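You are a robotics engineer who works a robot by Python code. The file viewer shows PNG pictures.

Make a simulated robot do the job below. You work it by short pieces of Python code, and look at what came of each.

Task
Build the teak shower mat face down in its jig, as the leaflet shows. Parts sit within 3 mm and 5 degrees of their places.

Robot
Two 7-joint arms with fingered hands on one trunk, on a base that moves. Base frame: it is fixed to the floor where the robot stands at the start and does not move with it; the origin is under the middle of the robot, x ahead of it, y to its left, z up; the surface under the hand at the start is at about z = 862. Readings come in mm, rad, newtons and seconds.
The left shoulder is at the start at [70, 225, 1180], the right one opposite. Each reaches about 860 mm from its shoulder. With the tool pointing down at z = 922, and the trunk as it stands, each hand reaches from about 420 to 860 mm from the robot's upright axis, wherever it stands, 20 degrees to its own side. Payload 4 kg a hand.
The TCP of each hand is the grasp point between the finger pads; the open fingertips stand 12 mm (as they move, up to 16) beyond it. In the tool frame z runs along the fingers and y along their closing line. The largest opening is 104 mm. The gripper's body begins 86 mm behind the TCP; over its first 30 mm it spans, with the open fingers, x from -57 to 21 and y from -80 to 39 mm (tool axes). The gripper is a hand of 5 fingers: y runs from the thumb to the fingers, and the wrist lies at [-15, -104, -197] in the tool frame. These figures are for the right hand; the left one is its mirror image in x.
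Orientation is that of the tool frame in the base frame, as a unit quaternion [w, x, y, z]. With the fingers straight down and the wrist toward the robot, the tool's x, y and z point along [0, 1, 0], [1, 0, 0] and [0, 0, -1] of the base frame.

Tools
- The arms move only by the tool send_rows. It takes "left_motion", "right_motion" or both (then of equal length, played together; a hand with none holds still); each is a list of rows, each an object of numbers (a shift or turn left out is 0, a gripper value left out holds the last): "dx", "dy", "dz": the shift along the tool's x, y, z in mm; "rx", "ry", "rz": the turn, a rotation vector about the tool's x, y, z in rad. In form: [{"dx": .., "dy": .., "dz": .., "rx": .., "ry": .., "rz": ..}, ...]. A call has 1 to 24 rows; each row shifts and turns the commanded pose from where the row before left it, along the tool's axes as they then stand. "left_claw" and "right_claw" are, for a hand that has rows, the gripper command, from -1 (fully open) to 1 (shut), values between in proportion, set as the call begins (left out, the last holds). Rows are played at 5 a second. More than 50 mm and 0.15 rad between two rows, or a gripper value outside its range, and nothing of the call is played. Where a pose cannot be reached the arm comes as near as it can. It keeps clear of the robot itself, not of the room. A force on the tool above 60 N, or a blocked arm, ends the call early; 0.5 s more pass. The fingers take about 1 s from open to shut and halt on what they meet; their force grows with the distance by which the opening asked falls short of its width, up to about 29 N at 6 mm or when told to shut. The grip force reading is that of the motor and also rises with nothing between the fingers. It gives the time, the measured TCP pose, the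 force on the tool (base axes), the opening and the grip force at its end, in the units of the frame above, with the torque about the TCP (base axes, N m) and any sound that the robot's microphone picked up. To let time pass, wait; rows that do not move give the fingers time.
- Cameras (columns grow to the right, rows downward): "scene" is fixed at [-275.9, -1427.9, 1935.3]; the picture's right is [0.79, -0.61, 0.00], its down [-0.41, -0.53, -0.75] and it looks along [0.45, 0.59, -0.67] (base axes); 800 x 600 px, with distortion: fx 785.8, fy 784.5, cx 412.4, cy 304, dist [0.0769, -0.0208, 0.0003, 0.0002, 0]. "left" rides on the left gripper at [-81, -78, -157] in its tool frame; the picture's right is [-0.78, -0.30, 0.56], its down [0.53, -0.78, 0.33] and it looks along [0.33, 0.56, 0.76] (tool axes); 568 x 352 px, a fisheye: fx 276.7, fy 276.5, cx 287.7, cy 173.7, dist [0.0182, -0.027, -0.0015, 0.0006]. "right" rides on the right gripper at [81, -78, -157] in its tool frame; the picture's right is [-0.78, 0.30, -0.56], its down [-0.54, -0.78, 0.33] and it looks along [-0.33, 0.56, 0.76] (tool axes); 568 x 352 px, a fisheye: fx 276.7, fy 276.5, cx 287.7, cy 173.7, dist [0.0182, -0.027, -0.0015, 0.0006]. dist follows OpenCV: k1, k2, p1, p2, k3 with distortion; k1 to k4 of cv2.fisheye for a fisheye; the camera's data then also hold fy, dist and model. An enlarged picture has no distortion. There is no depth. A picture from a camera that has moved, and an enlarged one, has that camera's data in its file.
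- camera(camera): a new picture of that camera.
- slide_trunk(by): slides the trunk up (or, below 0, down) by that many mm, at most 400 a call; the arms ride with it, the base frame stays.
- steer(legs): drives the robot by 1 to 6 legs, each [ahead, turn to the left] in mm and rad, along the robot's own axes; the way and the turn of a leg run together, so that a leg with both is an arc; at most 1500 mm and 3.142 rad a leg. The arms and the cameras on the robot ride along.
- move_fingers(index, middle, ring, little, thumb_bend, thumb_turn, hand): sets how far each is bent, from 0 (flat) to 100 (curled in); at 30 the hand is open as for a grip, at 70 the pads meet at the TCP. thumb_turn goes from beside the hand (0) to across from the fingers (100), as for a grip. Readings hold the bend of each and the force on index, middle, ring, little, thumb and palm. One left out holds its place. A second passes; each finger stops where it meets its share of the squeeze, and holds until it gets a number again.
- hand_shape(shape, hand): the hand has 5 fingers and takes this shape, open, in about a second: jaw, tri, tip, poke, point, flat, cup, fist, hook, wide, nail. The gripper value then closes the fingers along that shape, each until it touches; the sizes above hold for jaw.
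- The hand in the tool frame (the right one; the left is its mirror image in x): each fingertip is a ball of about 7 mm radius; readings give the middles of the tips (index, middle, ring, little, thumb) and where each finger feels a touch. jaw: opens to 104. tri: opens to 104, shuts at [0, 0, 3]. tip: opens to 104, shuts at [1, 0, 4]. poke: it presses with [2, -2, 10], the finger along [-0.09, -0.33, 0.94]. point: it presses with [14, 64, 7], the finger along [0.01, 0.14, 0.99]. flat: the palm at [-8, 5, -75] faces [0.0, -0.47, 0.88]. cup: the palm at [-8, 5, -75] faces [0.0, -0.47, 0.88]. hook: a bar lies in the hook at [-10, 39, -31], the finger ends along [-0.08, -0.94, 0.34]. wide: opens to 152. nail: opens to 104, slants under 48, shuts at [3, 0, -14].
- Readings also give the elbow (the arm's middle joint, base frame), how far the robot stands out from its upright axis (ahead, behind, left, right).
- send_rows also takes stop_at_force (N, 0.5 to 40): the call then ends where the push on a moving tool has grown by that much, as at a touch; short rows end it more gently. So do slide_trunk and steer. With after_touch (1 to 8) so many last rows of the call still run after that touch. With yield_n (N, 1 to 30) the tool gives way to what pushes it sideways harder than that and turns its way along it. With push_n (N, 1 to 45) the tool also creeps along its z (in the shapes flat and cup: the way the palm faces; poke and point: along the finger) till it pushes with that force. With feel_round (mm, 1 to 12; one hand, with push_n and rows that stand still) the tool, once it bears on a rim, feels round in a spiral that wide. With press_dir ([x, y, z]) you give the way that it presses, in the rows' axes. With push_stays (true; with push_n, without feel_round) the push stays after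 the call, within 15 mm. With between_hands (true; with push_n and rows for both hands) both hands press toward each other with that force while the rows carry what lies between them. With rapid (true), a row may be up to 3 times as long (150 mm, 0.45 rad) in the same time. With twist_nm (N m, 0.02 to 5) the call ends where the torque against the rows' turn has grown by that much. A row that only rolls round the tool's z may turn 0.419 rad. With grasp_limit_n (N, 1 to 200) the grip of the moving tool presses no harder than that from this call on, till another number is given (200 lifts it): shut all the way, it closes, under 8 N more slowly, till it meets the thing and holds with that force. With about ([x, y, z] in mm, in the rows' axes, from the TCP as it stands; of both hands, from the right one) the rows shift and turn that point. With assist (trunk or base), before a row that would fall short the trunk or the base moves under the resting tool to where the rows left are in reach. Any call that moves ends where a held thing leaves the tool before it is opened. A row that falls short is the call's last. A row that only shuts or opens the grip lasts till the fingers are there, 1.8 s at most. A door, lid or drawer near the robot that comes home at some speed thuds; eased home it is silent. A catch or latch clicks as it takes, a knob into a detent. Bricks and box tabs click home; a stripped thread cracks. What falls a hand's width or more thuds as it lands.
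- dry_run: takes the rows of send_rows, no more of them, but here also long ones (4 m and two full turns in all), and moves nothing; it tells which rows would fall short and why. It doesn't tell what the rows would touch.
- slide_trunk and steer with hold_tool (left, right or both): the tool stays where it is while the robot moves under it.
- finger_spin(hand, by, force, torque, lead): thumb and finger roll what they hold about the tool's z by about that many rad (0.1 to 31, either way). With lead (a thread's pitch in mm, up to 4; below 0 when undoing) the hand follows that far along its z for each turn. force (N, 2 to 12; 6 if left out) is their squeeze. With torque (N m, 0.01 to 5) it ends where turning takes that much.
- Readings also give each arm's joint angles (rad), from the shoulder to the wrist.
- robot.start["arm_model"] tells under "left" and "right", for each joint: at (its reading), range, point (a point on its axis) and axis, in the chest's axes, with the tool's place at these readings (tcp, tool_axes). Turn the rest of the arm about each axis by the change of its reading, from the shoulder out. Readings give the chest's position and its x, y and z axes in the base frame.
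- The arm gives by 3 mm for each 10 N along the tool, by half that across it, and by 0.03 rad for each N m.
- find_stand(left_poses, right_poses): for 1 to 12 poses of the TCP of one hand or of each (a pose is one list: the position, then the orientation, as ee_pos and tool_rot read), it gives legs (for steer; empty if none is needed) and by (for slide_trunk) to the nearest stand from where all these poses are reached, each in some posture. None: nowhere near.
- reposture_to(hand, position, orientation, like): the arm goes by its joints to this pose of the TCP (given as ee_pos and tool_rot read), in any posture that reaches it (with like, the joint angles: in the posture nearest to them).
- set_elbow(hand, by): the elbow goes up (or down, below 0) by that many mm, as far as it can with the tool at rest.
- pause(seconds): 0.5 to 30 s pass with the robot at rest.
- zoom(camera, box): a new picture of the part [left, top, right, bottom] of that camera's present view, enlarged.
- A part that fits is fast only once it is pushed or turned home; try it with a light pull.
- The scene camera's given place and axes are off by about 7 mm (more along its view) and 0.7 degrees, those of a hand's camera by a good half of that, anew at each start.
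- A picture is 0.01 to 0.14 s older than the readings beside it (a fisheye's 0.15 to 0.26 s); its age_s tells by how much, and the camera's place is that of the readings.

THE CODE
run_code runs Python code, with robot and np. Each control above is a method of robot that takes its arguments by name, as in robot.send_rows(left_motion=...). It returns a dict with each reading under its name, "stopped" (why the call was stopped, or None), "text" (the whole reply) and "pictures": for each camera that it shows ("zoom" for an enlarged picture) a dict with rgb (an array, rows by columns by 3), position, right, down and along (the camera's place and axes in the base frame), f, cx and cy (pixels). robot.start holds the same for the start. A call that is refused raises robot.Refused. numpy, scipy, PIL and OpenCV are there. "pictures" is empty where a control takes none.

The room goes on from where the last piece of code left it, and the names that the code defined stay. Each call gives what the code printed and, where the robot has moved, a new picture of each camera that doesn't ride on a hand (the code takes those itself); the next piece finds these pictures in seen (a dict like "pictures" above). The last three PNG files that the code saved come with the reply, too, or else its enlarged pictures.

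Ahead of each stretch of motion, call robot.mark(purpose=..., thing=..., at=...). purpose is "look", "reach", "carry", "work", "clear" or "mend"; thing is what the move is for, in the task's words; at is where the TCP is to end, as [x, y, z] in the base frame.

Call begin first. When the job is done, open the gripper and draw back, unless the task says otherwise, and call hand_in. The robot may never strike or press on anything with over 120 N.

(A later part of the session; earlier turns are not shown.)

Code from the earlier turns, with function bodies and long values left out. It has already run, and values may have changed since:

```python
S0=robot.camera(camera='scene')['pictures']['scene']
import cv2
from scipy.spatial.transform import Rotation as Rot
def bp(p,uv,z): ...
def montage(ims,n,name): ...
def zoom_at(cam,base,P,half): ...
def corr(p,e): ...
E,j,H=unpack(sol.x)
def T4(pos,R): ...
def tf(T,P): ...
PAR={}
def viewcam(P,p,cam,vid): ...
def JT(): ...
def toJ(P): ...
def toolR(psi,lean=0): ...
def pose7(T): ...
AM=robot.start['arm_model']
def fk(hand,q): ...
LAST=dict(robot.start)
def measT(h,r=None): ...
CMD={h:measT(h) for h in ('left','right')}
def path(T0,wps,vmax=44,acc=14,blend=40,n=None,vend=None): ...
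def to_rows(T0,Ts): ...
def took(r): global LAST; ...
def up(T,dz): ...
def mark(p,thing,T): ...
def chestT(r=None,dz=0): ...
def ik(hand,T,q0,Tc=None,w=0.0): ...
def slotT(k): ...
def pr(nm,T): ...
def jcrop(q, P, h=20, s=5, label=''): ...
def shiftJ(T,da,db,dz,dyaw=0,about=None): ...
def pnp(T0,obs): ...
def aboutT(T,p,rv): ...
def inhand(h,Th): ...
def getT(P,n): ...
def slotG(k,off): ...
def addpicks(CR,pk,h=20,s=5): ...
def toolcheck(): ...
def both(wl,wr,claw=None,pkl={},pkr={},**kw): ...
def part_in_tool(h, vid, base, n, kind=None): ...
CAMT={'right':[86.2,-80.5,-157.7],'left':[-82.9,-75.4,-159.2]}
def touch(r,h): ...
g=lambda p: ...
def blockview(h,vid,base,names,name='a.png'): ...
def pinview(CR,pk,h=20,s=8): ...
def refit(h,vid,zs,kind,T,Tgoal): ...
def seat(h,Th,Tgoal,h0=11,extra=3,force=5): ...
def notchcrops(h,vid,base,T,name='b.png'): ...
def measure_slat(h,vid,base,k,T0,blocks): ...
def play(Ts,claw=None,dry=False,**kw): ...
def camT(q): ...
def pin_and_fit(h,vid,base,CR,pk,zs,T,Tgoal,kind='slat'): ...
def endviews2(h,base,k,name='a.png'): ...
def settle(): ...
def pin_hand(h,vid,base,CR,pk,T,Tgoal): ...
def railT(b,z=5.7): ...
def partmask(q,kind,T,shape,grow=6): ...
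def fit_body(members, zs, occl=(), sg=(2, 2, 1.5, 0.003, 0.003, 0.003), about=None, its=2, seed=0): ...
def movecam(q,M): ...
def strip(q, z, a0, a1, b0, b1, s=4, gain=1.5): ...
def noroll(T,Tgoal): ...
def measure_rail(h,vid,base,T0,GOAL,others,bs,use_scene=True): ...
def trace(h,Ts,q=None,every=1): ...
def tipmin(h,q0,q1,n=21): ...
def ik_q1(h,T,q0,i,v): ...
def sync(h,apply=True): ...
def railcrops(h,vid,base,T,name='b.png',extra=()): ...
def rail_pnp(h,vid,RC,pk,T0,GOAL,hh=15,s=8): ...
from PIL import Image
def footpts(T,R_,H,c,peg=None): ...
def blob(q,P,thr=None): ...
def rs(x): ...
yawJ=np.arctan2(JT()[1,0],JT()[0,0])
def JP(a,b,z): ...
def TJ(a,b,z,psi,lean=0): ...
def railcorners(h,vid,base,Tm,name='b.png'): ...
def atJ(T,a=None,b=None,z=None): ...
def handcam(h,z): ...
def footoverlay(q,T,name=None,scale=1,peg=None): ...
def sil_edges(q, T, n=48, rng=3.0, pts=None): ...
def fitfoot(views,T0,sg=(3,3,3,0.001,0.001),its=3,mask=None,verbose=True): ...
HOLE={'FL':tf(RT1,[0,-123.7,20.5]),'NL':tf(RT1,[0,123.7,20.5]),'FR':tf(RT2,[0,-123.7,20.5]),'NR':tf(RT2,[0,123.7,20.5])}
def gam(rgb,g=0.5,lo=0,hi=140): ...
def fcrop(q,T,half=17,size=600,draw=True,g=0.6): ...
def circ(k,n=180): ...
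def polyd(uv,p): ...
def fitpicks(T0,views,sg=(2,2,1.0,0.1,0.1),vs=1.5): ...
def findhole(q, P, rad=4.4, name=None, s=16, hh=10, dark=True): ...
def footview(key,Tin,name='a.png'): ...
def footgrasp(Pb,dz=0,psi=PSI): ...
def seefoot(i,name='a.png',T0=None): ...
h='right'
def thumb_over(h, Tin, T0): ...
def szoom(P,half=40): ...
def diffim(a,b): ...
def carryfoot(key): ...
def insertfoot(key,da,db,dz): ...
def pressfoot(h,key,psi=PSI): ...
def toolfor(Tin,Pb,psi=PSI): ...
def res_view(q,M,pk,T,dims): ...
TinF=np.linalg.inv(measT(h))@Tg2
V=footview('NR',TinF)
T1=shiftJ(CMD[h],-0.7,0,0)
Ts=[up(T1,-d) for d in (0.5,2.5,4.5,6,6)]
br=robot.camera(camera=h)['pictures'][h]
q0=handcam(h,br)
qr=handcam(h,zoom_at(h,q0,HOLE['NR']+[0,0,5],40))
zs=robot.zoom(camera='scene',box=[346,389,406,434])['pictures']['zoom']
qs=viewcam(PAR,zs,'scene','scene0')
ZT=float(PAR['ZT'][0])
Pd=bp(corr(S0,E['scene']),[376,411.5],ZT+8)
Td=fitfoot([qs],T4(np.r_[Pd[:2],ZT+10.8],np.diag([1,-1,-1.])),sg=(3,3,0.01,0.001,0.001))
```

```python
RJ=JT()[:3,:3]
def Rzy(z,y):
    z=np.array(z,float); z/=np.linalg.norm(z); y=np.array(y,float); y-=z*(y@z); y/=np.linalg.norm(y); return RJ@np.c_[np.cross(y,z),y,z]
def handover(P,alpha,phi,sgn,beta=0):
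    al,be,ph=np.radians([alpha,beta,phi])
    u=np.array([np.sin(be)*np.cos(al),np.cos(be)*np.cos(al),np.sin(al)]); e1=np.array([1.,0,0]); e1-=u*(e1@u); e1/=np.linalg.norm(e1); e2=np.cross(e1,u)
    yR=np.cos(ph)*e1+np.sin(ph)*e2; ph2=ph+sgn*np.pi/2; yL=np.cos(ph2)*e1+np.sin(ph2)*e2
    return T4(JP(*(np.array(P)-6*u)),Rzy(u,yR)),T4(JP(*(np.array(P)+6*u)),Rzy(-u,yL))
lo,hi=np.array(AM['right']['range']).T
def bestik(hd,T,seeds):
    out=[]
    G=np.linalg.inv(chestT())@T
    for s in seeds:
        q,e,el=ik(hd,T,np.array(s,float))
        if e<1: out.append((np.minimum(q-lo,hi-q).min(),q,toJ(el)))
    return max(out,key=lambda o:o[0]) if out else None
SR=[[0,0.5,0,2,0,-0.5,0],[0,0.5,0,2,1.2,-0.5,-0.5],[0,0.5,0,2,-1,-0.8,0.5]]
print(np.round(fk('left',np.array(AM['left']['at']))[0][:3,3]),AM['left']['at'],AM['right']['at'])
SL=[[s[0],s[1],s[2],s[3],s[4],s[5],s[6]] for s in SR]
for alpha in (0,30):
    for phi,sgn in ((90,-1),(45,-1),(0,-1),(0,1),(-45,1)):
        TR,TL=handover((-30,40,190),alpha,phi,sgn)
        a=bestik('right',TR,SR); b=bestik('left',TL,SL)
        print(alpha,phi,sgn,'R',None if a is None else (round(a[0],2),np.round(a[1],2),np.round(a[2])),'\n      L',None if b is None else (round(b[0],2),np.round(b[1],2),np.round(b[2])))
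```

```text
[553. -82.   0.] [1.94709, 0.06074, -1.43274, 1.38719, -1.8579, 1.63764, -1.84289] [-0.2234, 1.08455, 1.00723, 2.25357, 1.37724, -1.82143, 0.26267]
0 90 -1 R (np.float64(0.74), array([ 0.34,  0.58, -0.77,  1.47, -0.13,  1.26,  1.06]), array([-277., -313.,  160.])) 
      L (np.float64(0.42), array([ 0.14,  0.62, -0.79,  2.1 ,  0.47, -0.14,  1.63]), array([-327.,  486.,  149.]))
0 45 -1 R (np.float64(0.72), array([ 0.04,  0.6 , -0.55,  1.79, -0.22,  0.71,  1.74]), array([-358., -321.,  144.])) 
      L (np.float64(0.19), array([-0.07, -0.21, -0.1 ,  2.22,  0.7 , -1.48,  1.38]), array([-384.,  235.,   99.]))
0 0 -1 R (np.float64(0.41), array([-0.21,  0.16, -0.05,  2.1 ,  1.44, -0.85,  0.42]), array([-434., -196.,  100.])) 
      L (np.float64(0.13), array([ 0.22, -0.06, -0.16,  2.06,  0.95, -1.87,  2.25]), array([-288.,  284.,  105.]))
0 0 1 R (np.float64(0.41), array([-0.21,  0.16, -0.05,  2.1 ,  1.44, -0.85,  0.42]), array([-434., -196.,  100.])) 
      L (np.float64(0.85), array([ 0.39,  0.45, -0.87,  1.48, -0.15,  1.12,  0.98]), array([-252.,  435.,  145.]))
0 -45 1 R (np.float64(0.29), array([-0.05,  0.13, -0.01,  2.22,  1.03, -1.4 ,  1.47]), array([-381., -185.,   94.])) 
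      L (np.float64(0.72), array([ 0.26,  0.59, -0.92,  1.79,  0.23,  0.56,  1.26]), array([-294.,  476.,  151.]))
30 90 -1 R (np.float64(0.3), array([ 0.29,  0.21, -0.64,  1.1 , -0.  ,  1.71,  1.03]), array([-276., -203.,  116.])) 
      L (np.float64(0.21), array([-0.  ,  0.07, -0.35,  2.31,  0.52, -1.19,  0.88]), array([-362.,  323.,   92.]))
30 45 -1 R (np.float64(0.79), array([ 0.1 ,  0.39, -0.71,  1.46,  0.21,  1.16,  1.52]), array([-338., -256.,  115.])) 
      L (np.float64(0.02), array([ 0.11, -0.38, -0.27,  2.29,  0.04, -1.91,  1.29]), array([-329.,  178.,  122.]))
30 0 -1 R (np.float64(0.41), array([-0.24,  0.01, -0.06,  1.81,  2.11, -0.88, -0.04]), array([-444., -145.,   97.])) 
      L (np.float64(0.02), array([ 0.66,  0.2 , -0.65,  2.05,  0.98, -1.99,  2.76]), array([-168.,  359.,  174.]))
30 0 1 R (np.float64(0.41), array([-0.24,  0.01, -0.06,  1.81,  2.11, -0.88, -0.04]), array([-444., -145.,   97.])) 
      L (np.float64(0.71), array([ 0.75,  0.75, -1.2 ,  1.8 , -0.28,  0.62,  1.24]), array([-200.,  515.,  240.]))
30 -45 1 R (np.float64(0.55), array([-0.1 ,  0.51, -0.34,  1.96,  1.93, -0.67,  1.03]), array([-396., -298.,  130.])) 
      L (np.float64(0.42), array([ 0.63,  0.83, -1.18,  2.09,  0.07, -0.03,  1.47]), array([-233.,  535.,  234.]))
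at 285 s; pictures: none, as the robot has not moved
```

```python
h='right'
DROP=Td[:3,3].copy()
R90=toolR(yawJ+np.pi/2)
GD=T4(np.r_[DROP[:2],ZT+13.3]-R90@[0.5,0,0],R90)
HD=up(GD,42)
T0=CMD[h]
Ts=path(T0,[atJ(T0,z=90),up(HD,45),HD],vmax=40,blend=40); print(len(Ts))
q=trace(h,Ts,every=3)
TR,TL=handover((-30,40,190),0,0,1)
Tc=path(GD,[up(GD,110),TR],vmax=44,blend=70); print(len(Tc)); trace(h,Tc,q=q,every=3)
assert q[1]<1.35
mark('mend','foot',GD)
r=play({h:Ts})
r=robot.hand_shape(shape='tip',hand='right'); took(r)
print(LAST['right_fingertips'],LAST['right_bend'],LAST['right_opening'],LAST['right_joint angles'])
br=robot.camera(camera='right')['pictures']['right']; q0=handcam('right',br)
Image.fromarray(br['rgb']).resize((1136,704)).save('a.png')
qr=handcam('right',zoom_at('right',q0,DROP,45))
Tdh=fitfoot([qr],Td,sg=(3,3,0.01,0.001,0.001)); footoverlay(qr,Tdh,'b.png'); print((np.linalg.inv(measT(h))@Tdh)[:3,3])
```

```text
10
[-0.13  0.95 -0.28  2.27  1.08 -1.07 -0.4 ] 0.0 [-394. -409.  225.]
[-0.19  1.1  -0.06  2.23  1.43 -1.13 -0.67] 0.0 [-396. -437.  271.]
[-0.23  1.17  0.11  1.88  1.79 -1.4  -1.35] 0.0 [-397. -448.  294.]
[-0.17  1.11  0.01  1.75  1.74 -1.42 -1.5 ] 0.0 [-393. -439.  275.]
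22
[-0.14  1.05 -0.06  1.68  1.69 -1.39 -1.56] 0.0 [-391. -430.  258.]
[-0.19  1.18  0.11  1.84  1.81 -1.46 -1.41] 0.0 [-392. -449.  297.]
[-0.01  1.11 -0.02  1.8   1.96 -1.48 -1.08] 0.0 [-369. -439.  276.]
[ 0.05  1.   -0.09  1.79  2.06 -1.37 -0.78] 0.0 [-360. -421.  245.]
[ 0.01  0.9  -0.12  1.84  2.11 -1.17 -0.5 ] 0.0 [-366. -401.  216.]
[-0.05  0.79 -0.18  1.94  2.09 -0.89 -0.22] 0.0 [-380. -377.  188.]
[-0.09  0.71 -0.33  2.05  1.96 -0.51  0.1 ] 0.0 [-390. -353.  167.]
[-0.05  0.71 -0.49  2.1   1.82 -0.25  0.35] 0.0 [-381. -351.  165.]
right t 286.9 pos [234.8, -676.1, 905.6] J [-101.2 -309.    44.1] off [-0.7 -1.8  0.9] [-0.    -0.002  0.001] F [1.2, -0.3, 0.0] M [-0.01, -0.02, -0.01] open 43.2 grip 0.0 ff [0.0, 0.1, 0.2, 0.0, 0.0, 0.0]
  >> ["right joints allow a turn about the tool's z of: [3.491, -2.269]"]
[[0.8, 57.0, 2.6], [-8.5, -4.0, -41.7], [-25.8, -6.6, -55.9], [-36.4, -8.2, -63.3], [0.4, -59.3, 2.7]] [31.0, 90.0, 95.0, 96.0, 30.0, 97.0] 101.6 [-0.18, 1.178, -0.038, 1.761, 1.794, -1.349, -1.51]
foot fit [-2.072  0.024  0.    -0.    -0.   ] median res 0.05
[ 2.202  1.327 45.654]
at 288 s; pictures: scene, a.png, b.png
```

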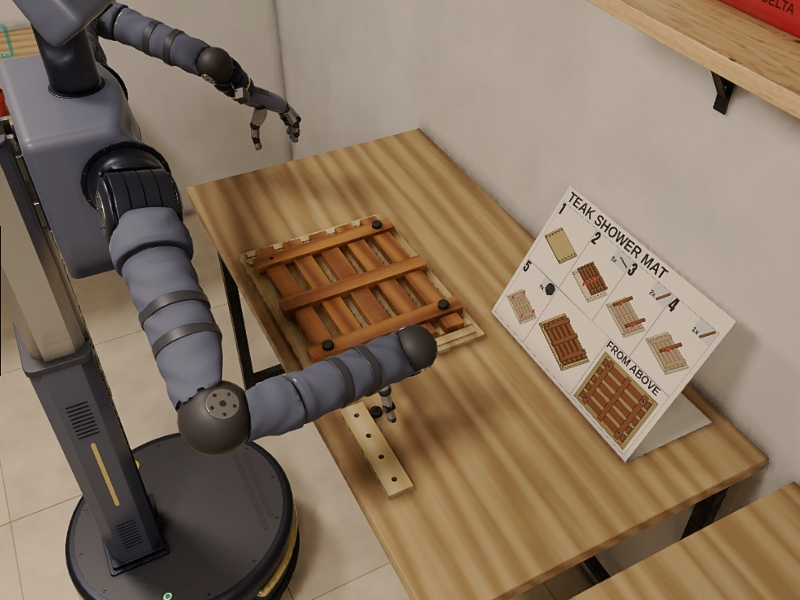

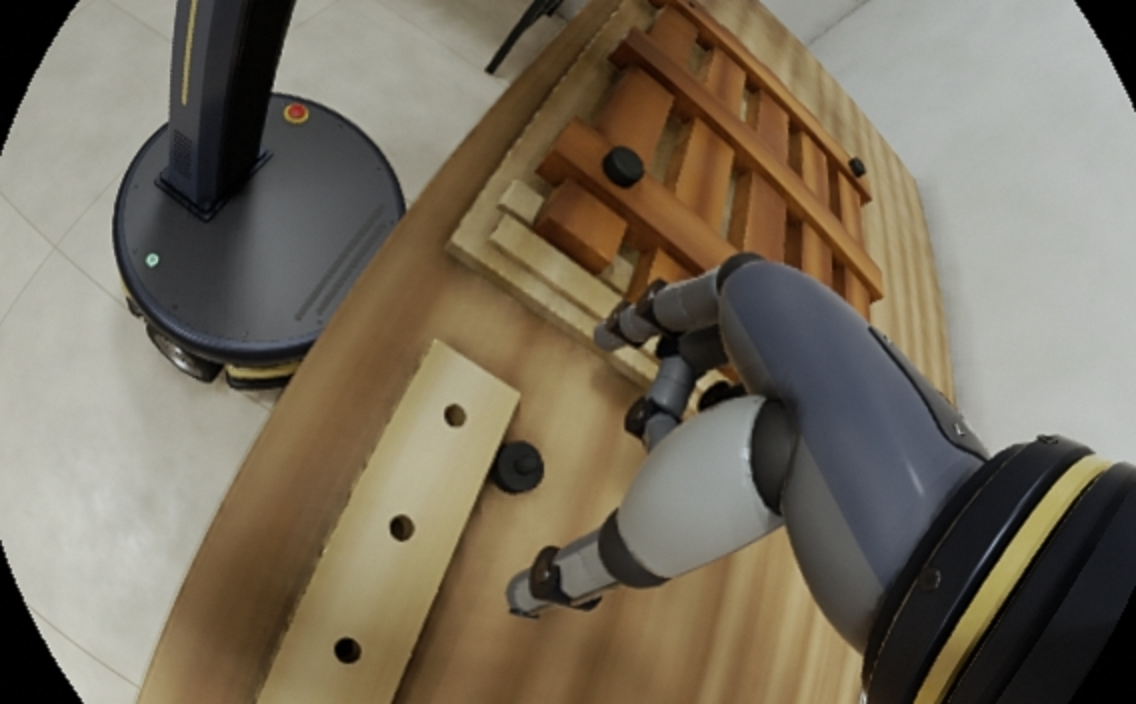

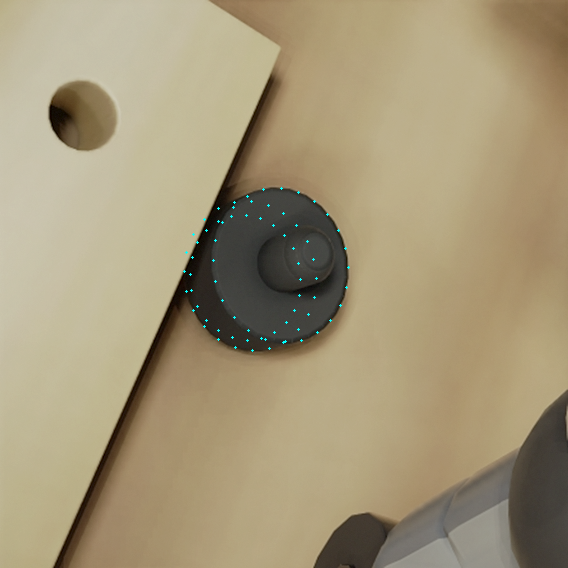

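```python
pin=(np.linalg.inv(measT(h))@Tdh)[:3,3]
G0=CMD[h]@T4(pin-[0.6,-0.5,2.3],np.eye(3))
Ts=path(CMD[h],[up(G0,18),G0],n=7,blend=10)+[G0]
r=play({h:Ts},{h:1-36/52})
print(LAST['right_fingertips'],LAST.get('right_touch'))
br=robot.camera(camera='right')['pictures']['right']; q0=handcam('right',br)
qr=handcam('right',zoom_at('right',q0,DROP,50))
Tdh=fitfoot([qr],Tdh,sg=(3,3,0.01,0.001,0.001)); footoverlay(qr,Tdh,'b.png'); pin=(np.linalg.inv(measT(h))@Tdh)[:3,3]; print(pin)
Image.fromarray(szoom(DROP,35)['rgb']).save('a.png')
```

```text
right t 289.6 pos [235.1, -672.8, 863.4] J [-101.5 -305.7    1.9] off [ 0.9 -0.5  2. ] [-0.002 -0.002  0.001] F [-0.3, 0.0, 0.3] M [0.02, 0.0, 0.02] open 35.6 grip 0.0 ff [0.0, 0.1, 0.0, 0.1, 0.1, 0.0]
  >> ["right joints allow a turn about the tool's z of: [3.665, -2.094]"]
[[-0.2, 25.0, 4.2], [-8.8, -3.2, -47.3], [-25.1, -6.7, -55.1], [-37.3, -7.2, -61.6], [-0.1, -25.8, 3.3]] None
foot fit [ 1.443  0.399  0.    -0.     0.   ] median res 0.08
[ 0.555 -1.126  3.161]
at 290 s; pictures: scene, b.png, a.png
```

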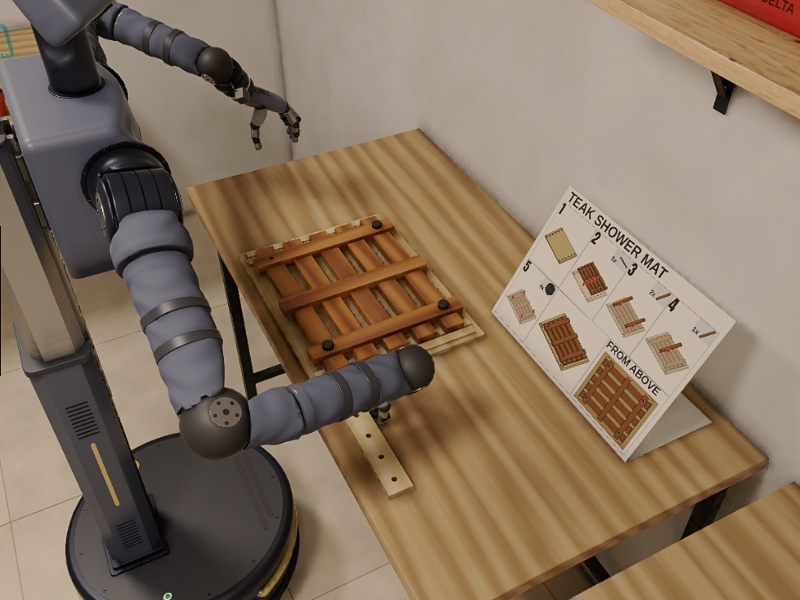

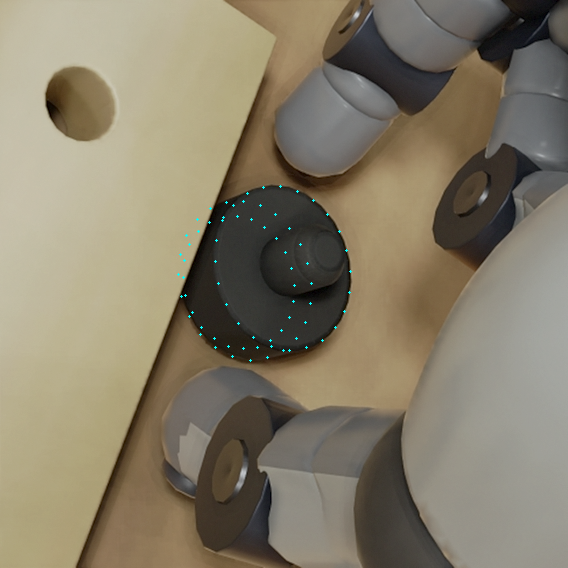

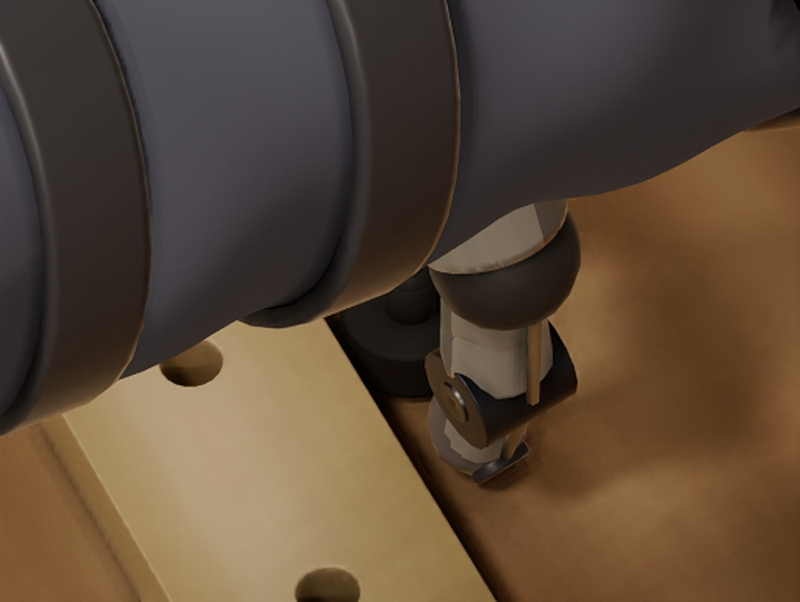

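```python
G1=CMD[h]@T4([0.2,-0.5,0.9],np.eye(3))
r=play({h:[G1]*11},{h:1},grasp_limit_n=6)
print(LAST['right_fingertips'],LAST.get('right_touch'))
qr=handcam('right',zoom_at('right',q0,DROP,40))
Image.fromarray(fcrop(qr,Tdh,22)[0]).save('b.png')
```

```text
right t 291.8 pos [235.6, -672.6, 863.4] J [-101.  -305.4    1.9] off [1.7 0.1 2.9] [-0.    -0.004 -0.001] F [0.6, 0.0, 1.3] M [0.07, -0.01, 0.0] open 17.3 grip 5.8 ff [8.9, 0.1, 0.0, 0.1, 6.8, 0.0]
  >> ["right joints allow a turn about the tool's z of: [3.665, -2.094]"]
[[1.2, 16.1, 4.3], [-9.3, -3.2, -56.8], [-24.3, -6.0, -62.7], [-35.9, -7.4, -69.6], [-0.3, -14.7, 2.7]] [[0.4, 14.0, 6.0], None, None, None, [1.1, -9.6, 3.5]]
at 292 s; pictures: scene, b.png
```

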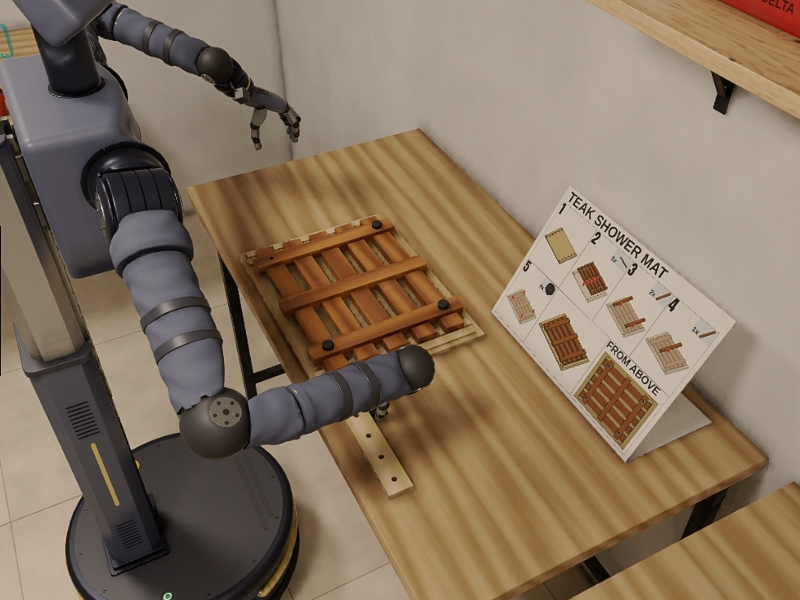

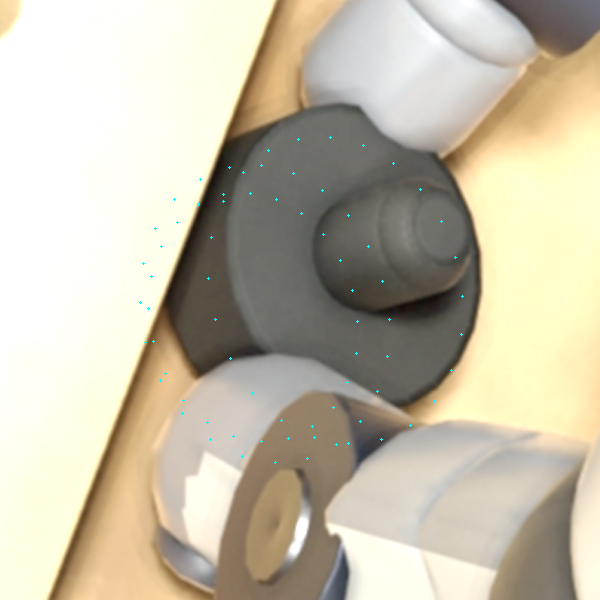

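```python
R0=CMD[h]
mark('mend','foot',TR)
r=play({h:[up(R0,d) for d in (4,11,19,26,30,30,30)]})
print(LAST['right_fingertips'],LAST.get('right_touch'))
TinD=T4([0.3,1.0,2.8],np.eye(3))
Tf0=measT(h)@TinD
br=robot.camera(camera='right')['pictures']['right']; q0=handcam('right',br)
qr=handcam('right',zoom_at('right',q0,Tf0[:3,3],40))
a,Ma=fcrop(qr,Tf0,18); b,Mb=fcrop(szoom(Tf0[:3,3],30),Tf0,18); montage([a,b],2,'a.png')
```

```text
right t 293.3 pos [234.1, -675.1, 891.9] J [-102.1 -308.1   30.4] off [ 0.2 -2.4  1.4] [-0.002 -0.002  0.001] F [0.3, -0.8, 0.3] M [0.02, 0.0, 0.0] open 17.3 grip 5.8 ff [6.6, 0.1, 0.0, 0.0, 6.4, 0.0]
  >> ["right joints allow a turn about the tool's z of: [3.665, -2.269]"]
[[1.0, 17.2, 4.0], [-8.5, -2.1, -59.5], [-25.2, -3.6, -66.4], [-36.9, -6.0, -71.4], [-0.3, -14.7, 2.7]] [[-0.6, 11.9, 4.2], None, None, None, [0.6, -9.4, 3.1]]
at 293 s; pictures: scene, a.png
```

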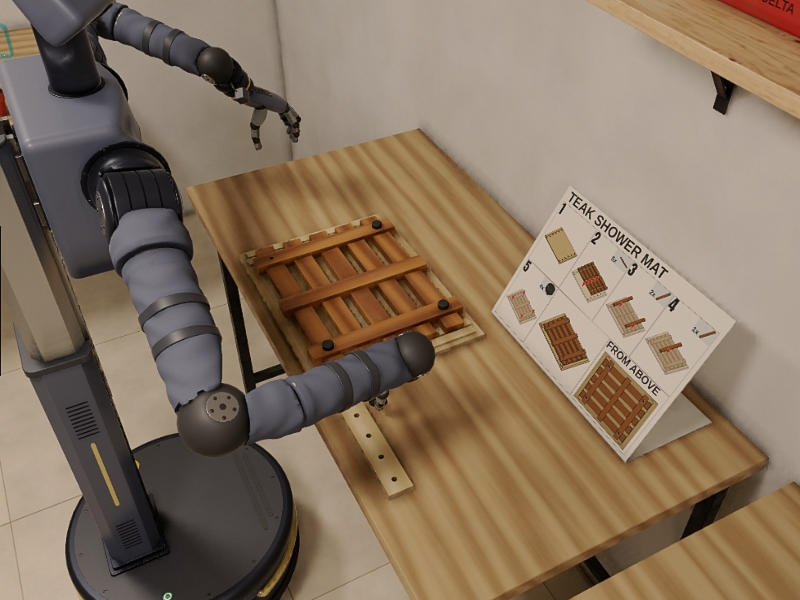

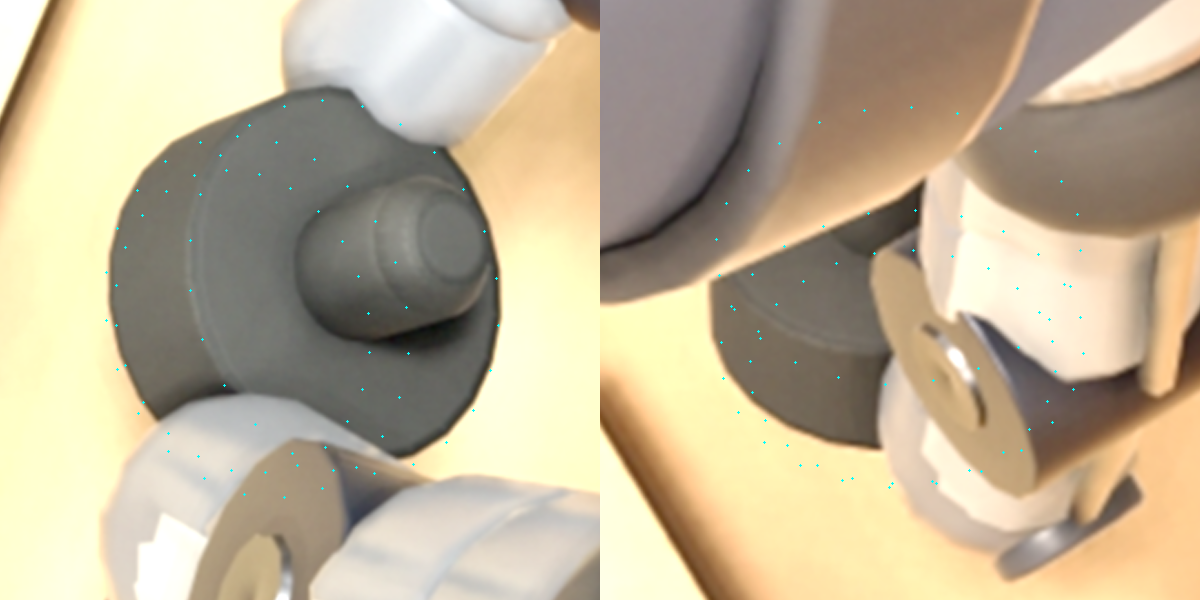

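```python
TinD=T4([0.3,1.7,2.8],np.eye(3))
for phi in (-20,-45):
    TR,TL=handover((-30,40,200),0,phi,1)
    TLs=TL@T4([0,0,-70],np.eye(3))
    Tr=path(CMD['right'],[atJ(CMD['right'],z=130),TR],vmax=44,blend=70); print('phi',phi,'right rows',len(Tr)); trace('right',Tr,every=4)
    Tl=path(CMD['left'],[TLs],vmax=40); print('left rows',len(Tl)); q=trace('left',Tl,every=3)
    q=trace('left',path(TLs,[TL,TLs],n=4),q=q,every=4)
    for psi in (0,-30):
        TN=TJ(-124,150,75,psi); Tb=path(TLs,[up(TN,70),TN],vmax=40); print('back',psi,len(Tb)); trace('left',Tb,q=q,every=4)
```

```text
phi -20 right rows 23
[-0.18  1.16 -0.05  1.76  1.78 -1.34 -1.52] 0.0 [-391. -447.  288.]
[-0.14  1.28  0.07  1.86  1.97 -1.43 -1.24] 0.0 [-381. -461.  325.]
[ 0.1   1.13 -0.14  1.83  2.06 -1.38 -0.75] 0.0 [-354. -443.  281.]
[ 0.09  1.04 -0.21  1.88  2.11 -1.13 -0.29] 0.0 [-352. -427.  252.]
[ 0.04  0.97 -0.33  2.03  2.04 -0.73  0.2 ] 0.0 [-360. -414.  231.]
[ 0.04  0.84 -0.5   2.2   1.34 -0.41  1.19] 0.0 [-359. -384.  194.]
[-0.    0.73 -0.45  2.22  1.14 -0.48  1.37] 0.0 [-368. -359.  170.]
left rows 19
[ 1.82  1.49 -2.16  2.24 -2.35  0.87 -2.08] 0.0 [-330.  632.  421.]
[ 1.78  1.56 -2.19  2.28 -2.44  0.56 -2.06] 0.0 [-355.  635.  413.]
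[-0.27  1.52 -0.25  2.26 -2.84  0.16 -1.76] 0.0 [-363.  634.  395.]
[-0.12  1.3  -0.44  2.17 -2.84 -0.15 -1.93] 0.0 [-369.  621.  323.]
[ 0.12  1.11 -0.72  2.01 -2.84 -0.48 -2.04] 0.0 [-342.  595.  265.]
[ 0.34  0.9  -0.97  1.8  -2.84 -0.82 -2.12] 0.0 [-292.  552.  218.]
[ 0.44  0.76 -1.08  1.66 -2.84 -1.   -2.15] 0.0 [-261.  519.  198.]
[ 0.45  0.73 -1.09  1.66 -2.84 -0.97 -2.17] 0.0 [-255.  510.  192.]
[ 0.46  0.77 -1.1   1.66 -2.83 -1.01 -2.16] 0.0 [-258.  521.  201.]
back 0 21
[ 0.45  0.78 -1.1   1.69 -2.82 -0.98 -2.17] 0.0 [-261.  524.  202.]
[ 0.25  0.97 -0.96  2.06 -2.66 -0.46 -2.36] 0.0 [-315.  568.  230.]
[-0.16  0.84 -0.49  2.42 -2.72  0.34 -2.43] 0.0 [-395.  545.  194.]
[-0.22  0.14 -0.28  2.49 -2.84  1.23 -2.9 ] 41.8 [-433.  347.   97.]
[ 0.85  0.5  -1.35  2.49 -2.82  1.99 -1.62] 28.9 [-150.  443.  226.]
[ 1.07  0.55 -1.82  2.45 -2.84  1.83 -1.26] 0.0 [-123.  457.  277.]
back -30 19
[ 0.45  0.78 -1.1   1.68 -2.82 -0.98 -2.16] 0.0 [-261.  524.  203.]
[ 0.4   1.02 -1.06  2.04 -2.78 -0.48 -2.24] 0.0 [-295.  576.  251.]
[ 0.34  1.13 -0.95  2.38 -2.75  0.21 -2.25] 0.0 [-313.  597.  279.]
[ 1.05  1.03 -1.55  2.49 -2.73  0.85 -1.97] 26.9 [-215.  577.  328.]
[ 0.9   0.77 -1.5   2.49 -2.75  1.44 -1.99] 12.5 [-180.  518.  265.]
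[ 1.23  0.75 -1.93  2.48 -2.84  1.31 -1.69] 2.0 [-140.  513.  328.]
phi -45 right rows 25
[-0.18  1.16 -0.05  1.76  1.78 -1.34 -1.52] 0.0 [-391. -447.  288.]
[-0.13  1.29  0.06  1.87  1.95 -1.43 -1.22] 0.0 [-379. -462.  327.]
[ 0.16  1.15 -0.19  1.83  1.99 -1.43 -0.65] 0.0 [-346. -445.  287.]
[ 0.2   1.07 -0.28  1.86  2.01 -1.26 -0.12] 0.0 [-335. -432.  264.]
[ 0.18  1.03 -0.36  1.98  1.95 -0.98  0.45] 0.0 [-337. -424.  250.]
[ 0.2   0.97 -0.51  2.15  1.6  -0.7   1.25] 0.0 [-332. -413.  234.]
[ 0.18  0.81 -0.52  2.25  1.15 -0.75  1.89] 0.0 [-328. -377.  192.]
left rows 18
[ 1.82  1.48 -2.16  2.24 -2.35  0.87 -2.07] 0.0 [-330.  632.  421.]
[ 1.79  1.55 -2.18  2.27 -2.35  0.59 -2.05] 0.0 [-349.  634.  415.]
[ 1.67  1.53 -2.18  2.26 -2.72  0.2  -1.67] 0.0 [-346.  634.  412.]
[ 0.04  1.33 -0.58  2.2  -2.84 -0.05 -1.67] 0.0 [-356.  623.  332.]
[ 0.09  1.09 -0.69  2.07 -2.84 -0.31 -1.76] 0.0 [-345.  591.  257.]
[ 0.21  0.85 -0.84  1.9  -2.84 -0.59 -1.82] 0.0 [-317.  542.  198.]
[ 0.23  0.78 -0.88  1.85 -2.84 -0.67 -1.83] 0.0 [-308.  527.  186.]
[ 0.25  0.74 -0.9   1.85 -2.84 -0.63 -1.85] 0.0 [-303.  517.  178.]
[ 0.25  0.79 -0.9   1.85 -2.82 -0.67 -1.85] 0.0 [-305.  529.  188.]
back 0 19
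[ 0.24  0.8  -0.89  1.87 -2.81 -0.64 -1.86] 0.0 [-307.  531.  190.]
[ 0.04  0.93 -0.7   2.21 -2.78 -0.08 -1.98] 0.0 [-352.  562.  214.]
[-0.02  0.86 -0.58  2.49 -2.84  0.69 -2.04] 8.1 [-364.  547.  196.]
[ 0.9   0.75 -1.4   2.49 -2.84  1.48 -1.56] 43.6 [-176.  513.  263.]
[ 0.94  0.54 -1.6   2.49 -2.84  1.94 -1.43] 3.4 [-142.  457.  247.]
[ 1.07  0.55 -1.82  2.45 -2.84  1.83 -1.26] 0.0 [-123.  457.  277.]
back -30 18
[ 0.25  0.81 -0.9   1.86 -2.82 -0.65 -1.85] 0.0 [-306.  532.  191.]
[ 0.26  1.02 -0.9   2.16 -2.84 -0.2  -1.9 ] 0.0 [-317.  579.  245.]
[ 0.5   1.14 -1.07  2.44 -2.76  0.43 -1.99] 0.0 [-295.  598.  291.]
[ 1.1   0.94 -1.53  2.49 -2.6   1.07 -1.94] 28.9 [-188.  558.  325.]
[ 0.88  0.79 -1.57  2.49 -2.84  1.4  -1.96] 2.0 [-187.  524.  264.]
[ 1.23  0.75 -1.93  2.48 -2.84  1.31 -1.69] 2.0 [-140.  513.  328.]
at 293 s; pictures: none, as the robot has not moved
```

```python
TR,TL=handover((-30,40,200),0,-25,1); TLs=TL@T4([0,0,-70],np.eye(3))
qL0=np.array(LAST['left_joint angles'])
qLs,e,el=ik('left',TLs,np.array([0.35,0.6,-0.9,1.6,0,0.9,1.1])); print(np.round(qLs,2),e,toJ(el))
def jcheck(hd,qa,qb,n=9):
    sx=1 if hd=='right' else -1
    for t in np.linspace(0,1,n):
        q=qa+(qb-qa)*t; F,P=fk(hd,q); F=chestT()@F
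        body=[[sx*x,y,z] for x in (-58,24) for y in (-68,74) for z in (-129,11)]
        print('%.2f'%t,'tcp',np.round(toJ(F[:3,3])),'z',np.round(RJ.T@F[:3,2],2),'cam',np.round(toJ(tf(F,CAMT[hd]))),'wrist',np.round(toJ(tf(chestT(),P[5]))),'elbow',np.round(toJ(tf(chestT(),P[3]))),'hand min',round(min(toJ(p)[2] for p in tf(F,np.array(body,float)))))
jcheck('left',qL0,qLs)
for psi in (-45,-60,-75,-90):
    q,e,el=ik('left',TJ(-124,150,40,psi),np.array([0,0.7,-0.3,2.2,1.1,-1.3,-0.6])); print(psi,np.round(q,2),round(e,1),np.round(toJ(el)))
```

```text
[ 0.28  0.7  -0.85  1.7   0.12  0.92  1.2 ] 9.657541315823361e-05 [-292.31   506.524  173.018]
0.00 tcp [ -1. 421. 135.] z [ 0.01 -0.   -1.  ] cam [-80. 338. 294.] wrist [-106.  436.  332.] elbow [-330.  632.  421.] hand min 124
0.12 tcp [-17. 363. 114.] z [-0.16 -0.42 -0.89] cam [-24. 334. 308.] wrist [-84. 423. 319.] elbow [-298.  626.  417.] hand min 62
0.25 tcp [-28. 301. 105.] z [-0.16 -0.75 -0.64] cam [ 26. 346. 288.] wrist [-63. 405. 300.] elbow [-268.  616.  400.] hand min 28
0.38 tcp [-37. 241. 104.] z [ 0.   -0.93 -0.38] cam [ 49. 360. 234.] wrist [-47. 384. 276.] elbow [-244.  603.  373.] hand min 31
0.50 tcp [-46. 187. 108.] z [ 0.22 -0.94 -0.25] cam [ 30. 360. 163.] wrist [-37. 361. 248.] elbow [-229.  588.  338.] hand min 34
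0.62 tcp [-56. 141. 119.] z [ 0.36 -0.89 -0.28] cam [-28. 335. 108.] wrist [-32. 341. 216.] elbow [-226.  570.  296.] hand min 75
0.75 tcp [-63. 107. 141.] z [ 0.31 -0.88 -0.37] cam [-96. 296.  98.] wrist [-34. 325. 181.] elbow [-235.  551.  252.] hand min 88
0.88 tcp [-56.  95. 172.] z [ 0.13 -0.94 -0.31] cam [-138.  267.  128.] wrist [-43. 316. 142.] elbow [-258.  529.  210.] hand min 101
1.00 tcp [-30. 116. 200.] z [-0. -1. -0.] cam [-138.  275.  164.] wrist [-61. 313.  99.] elbow [-292.  507.  173.] hand min 114
-45 [-0.17  0.33 -0.47  2.38  0.31 -1.43 -0.11] 0.0 [-413.  403.  106.]
-60 [-0.06  0.44 -0.49  2.33  0.58 -1.4  -0.27] 0.0 [-378.  437.  117.]
-75 [ 0.05  0.51 -0.54  2.27  0.81 -1.4  -0.46] 0.0 [-345.  458.  129.]
-90 [ 0.16  0.54 -0.58  2.19  1.   -1.45 -0.68] 0.0 [-315.  464.  138.]
at 293 s; pictures: none, as the robot has not moved
```

```python
TR,TL=handover((-30,40,230),0,-25,1); TLs=up(TL@T4([0,0,-75],np.eye(3)),15)
qLs,e,el=ik('left',TLs,qLs); print(np.round(qLs,2),e)
jcheck('left',qL0,qLs,7)
mark('mend','foot',TLs)
p7=pose7(TLs)
r=robot.reposture_to(hand='left',position=list(map(float,p7[:3])),orientation=list(map(float,p7[3:])),like=list(map(float,qLs))); took(r)
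CMD['left']=TLs.copy(); print(r['stopped'],LAST['left_joint angles'],toJ(measT('left')[:3,3]),LAST['left_contact_force'])
r=robot.hand_shape(shape='tri',hand='left'); took(r)
pr('left off',np.linalg.inv(CMD['left'])@measT('left')); print(LAST['left_fingertips'],LAST['right_fingertips'],LAST['right_finger forces'])
```

```text
[ 0.3   0.76 -0.81  1.83  0.16  0.82  1.23] 0.00011726327771208052
0.00 tcp [ -1. 421. 135.] z [ 0.01 -0.   -1.  ] cam [-80. 338. 294.] wrist [-106.  436.  332.] elbow [-330.  632.  421.] hand min 124
0.17 tcp [-24. 334. 117.] z [-0.17 -0.57 -0.8 ] cam [-11. 334. 312.] wrist [-81. 416. 317.] elbow [-291.  624.  413.] hand min 52
0.33 tcp [-38. 249. 120.] z [-0.05 -0.91 -0.41] cam [ 38. 353. 268.] wrist [-61. 388. 294.] elbow [-257.  610.  386.] hand min 41
0.50 tcp [-48. 178. 133.] z [ 0.25 -0.95 -0.2 ] cam [ 21. 355. 181.] wrist [-47. 359. 264.] elbow [-236.  593.  344.] hand min 58
0.67 tcp [-60. 124. 157.] z [ 0.4  -0.87 -0.28] cam [-59. 317. 124.] wrist [-42. 335. 230.] elbow [-233.  572.  291.] hand min 128
0.83 tcp [-60.  97. 199.] z [ 0.23 -0.91 -0.34] cam [-134.  272.  149.] wrist [-46. 320. 190.] elbow [-251.  548.  237.] hand min 129
1.00 tcp [-30. 121. 245.] z [-0. -1. -0.] cam [-138.  280.  209.] wrist [-61. 318. 144.] elbow [-291.  522.  187.] hand min 159
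Traceback (most recent call last):
  File "code180", line 7, in <module>
    r=robot.reposture_to(hand='left',position=list(map(float,p7[:3])),orientation=list(map(float,p7[3:])),like=list(map(float,qLs))); took(r)
Refused: it found no way there; nothing moved
at 293 s; pictures: scene
```

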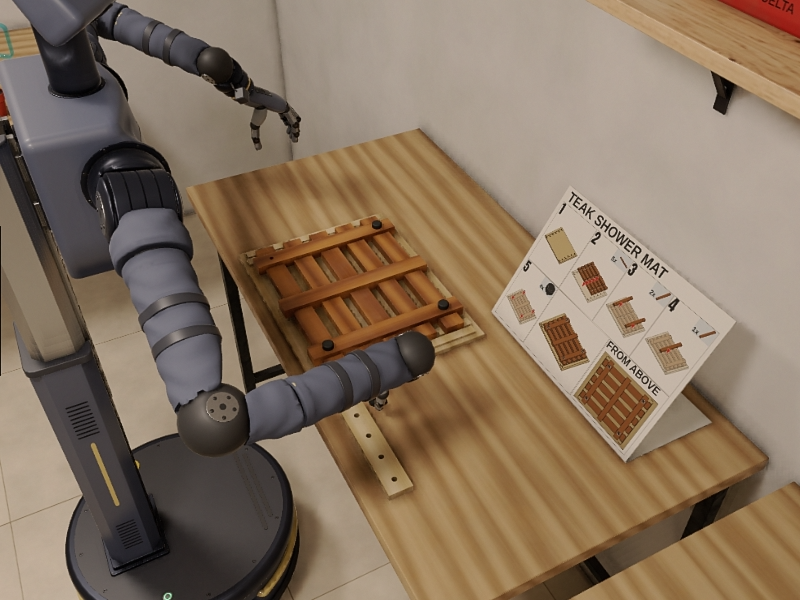

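```python
for alpha,phi in ((0,-25),(0,-45),(0,-70),(0,-90),(30,-45),(30,-25),(30,0)):
    TR_,TL_=handover((-30,40,230),alpha,phi,1); TLs_=TL_@T4([0,0,-70],np.eye(3))
    Tl=path(CMD['left'],[TLs_,TL_],vmax=44,blend=10)
    t=robot.dry_run(left_motion=to_rows(CMD['left'],Tl))['text'] if len(Tl)<=24 else 'too long'
    print(alpha,phi,len(Tl),t[:t.find('left fingertips')][:420])
print(robot.find_stand(left_poses=[list(map(float,pose7(TLs)))])['text'])
```

```text
0 -25 19 every row is in reach

0 -45 18 every row is in reach

0 -70 17 every row is in reach

0 -90 17 every row is in reach

30 -45 15 every row is in reach

30 -25 17 every row is in reach

30 0 19 left hand would fall short: row 9 (row 9: joint 3, 7 at its end (1 is at the shoulder); short by 8.0 mm and 0.052 rad; another posture of the arm reaches the last pose; with assist the robot looks for a place from which the rows are in reach)

legs: []
by: 0.0
at 293 s; pictures: scene
```

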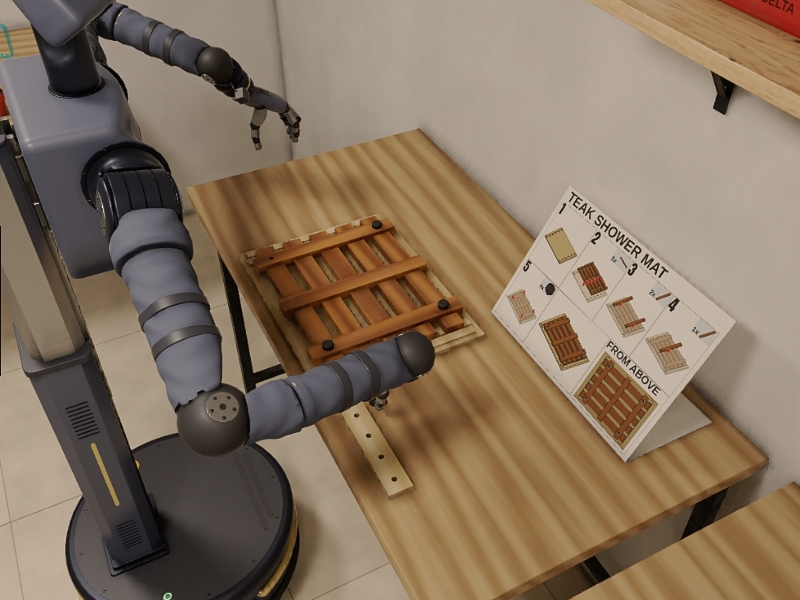

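```python
def longrows(T0,Ts):
    rows=[]
    for T in Ts:
        D=np.linalg.inv(T0)@T; rv=Rot.from_matrix(D[:3,:3]).as_rotvec(); rows.append(dict(zip(('dx','dy','dz','rx','ry','rz'),map(float,np.r_[D[:3,3],rv])))); T0=T
    return rows
for alpha,phi in ((0,-45),(0,-70),(20,-45),(20,-70)):
    TR_,TL_=handover((-10,30,210),alpha,phi,1); TLs_=TL_@T4([0,0,-70],np.eye(3))
    for psi in (45,20,0,-30,-60):
        TN=TJ(-124,150,40,psi)
        Ts=[TLs_,TL_,TLs_,up(TN,90),TN,up(TN@T4([0,30,0],np.eye(3)),15)]
        t=robot.dry_run(left_motion=longrows(CMD['left'],Ts))['text']
        print(alpha,phi,psi,t[:t.find('left fingertips')][:230].strip())
    Tr=[atJ(CMD['right'],z=130),TR_,TR_@T4([0,0,-60],np.eye(3))]
    t=robot.dry_run(right_motion=longrows(CMD['right'],Tr))['text']; print('  right:',t[:t.find('right fingertips')][:230].strip())
```

```text
0 -45 45 left hand would fall short: row 4, 5, 6 (row 4: joint 4, 5 at its end (1 is at the shoulder); short by 82.0 mm and 1.169 rad; another posture of the arm reaches the last pose; with assist the robot looks for a place from which the
0 -45 20 left hand would fall short: row 4, 5, 6 (row 4: joint 4 at its end (1 is at the shoulder); short by 75.0 mm and 0.942 rad; another posture of the arm reaches the last pose; with assist the robot looks for a place from which the ro
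0 -45 0 left hand would fall short: row 4, 5, 6 (row 4: joint 4 at its end (1 is at the shoulder); short by 66.0 mm and 0.768 rad; another posture of the arm reaches the last pose; with assist the robot looks for a place from which the ro
0 -45 -30 left hand would fall short: row 4, 5, 6 (row 4: joint 4 at its end (1 is at the shoulder); short by 41.0 mm and 0.454 rad; another posture of the arm reaches the last pose; with assist the robot looks for a place from which the ro
0 -45 -60 every row is in reach
  right: every row is in reach
0 -70 45 left hand would fall short: row 4, 5, 6 (row 4: joint 4, 5 at its end (1 is at the shoulder); short by 89.0 mm and 1.134 rad; another posture of the arm reaches the last pose; with assist the robot looks for a place from which the
0 -70 20 left hand would fall short: row 4, 5, 6 (row 4: joint 4, 5 at its end (1 is at the shoulder); short by 80.0 mm and 0.908 rad; another posture of the arm reaches the last pose; with assist the robot looks for a place from which the
0 -70 0 left hand would fall short: row 4, 5, 6 (row 4: joint 4 at its end (1 is at the shoulder); short by 68.0 mm and 0.733 rad; another posture of the arm reaches the last pose; with assist the robot looks for a place from which the ro
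0 -70 -30 left hand would fall short: row 4, 5 (row 4: joint 4 at its end (1 is at the shoulder); short by 40.0 mm and 0.419 rad; another posture of the arm reaches the last pose; with assist the robot looks for a place from which the rows
0 -70 -60 every row is in reach
  right: every row is in reach
20 -45 45 left hand would fall short: row 4, 5, 6 (row 4: joint 4 at its end (1 is at the shoulder); short by 107.0 mm and 1.257 rad; another posture of the arm reaches the last pose; with assist the robot looks for a place from which the r
20 -45 20 left hand would fall short: row 4, 5, 6 (row 4: joint 4 at its end (1 is at the shoulder); short by 98.0 mm and 0.977 rad; another posture of the arm reaches the last pose; with assist the robot looks for a place from which the ro
20 -45 0 left hand would fall short: row 4, 5, 6 (row 4: joint 4 at its end (1 is at the shoulder); short by 87.0 mm and 0.75 rad; another posture of the arm reaches the last pose; with assist the robot looks for a place from which the row
20 -45 -30 left hand would fall short: row 4, 5 (row 4: joint 4 at its end (1 is at the shoulder); short by 55.0 mm and 0.419 rad; another posture of the arm reaches the last pose; with assist the robot looks for a place from which the rows
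20 -45 -60 every row is in reach
  right: every row is in reach
20 -70 45 left hand would fall short: row 4, 5, 6 (row 4: joint 4, 5 at its end (1 is at the shoulder); short by 116.0 mm and 1.152 rad; another posture of the arm reaches the last pose; with assist the robot looks for a place from which th
20 -70 20 left hand would fall short: row 4, 5, 6 (row 4: joint 4 at its end (1 is at the shoulder); short by 106.0 mm and 0.908 rad; another posture of the arm reaches the last pose; with assist the robot looks for a place from which the r
20 -70 0 left hand would fall short: row 4, 5, 6 (row 4: joint 4 at its end (1 is at the shoulder); short by 92.0 mm and 0.698 rad; another posture of the arm reaches the last pose; with assist the robot looks for a place from which the ro
20 -70 -30 left hand would fall short: row 4, 5 (row 4: joint 4 at its end (1 is at the shoulder); short by 58.0 mm and 0.436 rad; another posture of the arm reaches the last pose; with assist the robot looks for a place from which the rows
20 -70 -60 every row is in reach
  right: every row is in reach
at 293 s; pictures: scene
```

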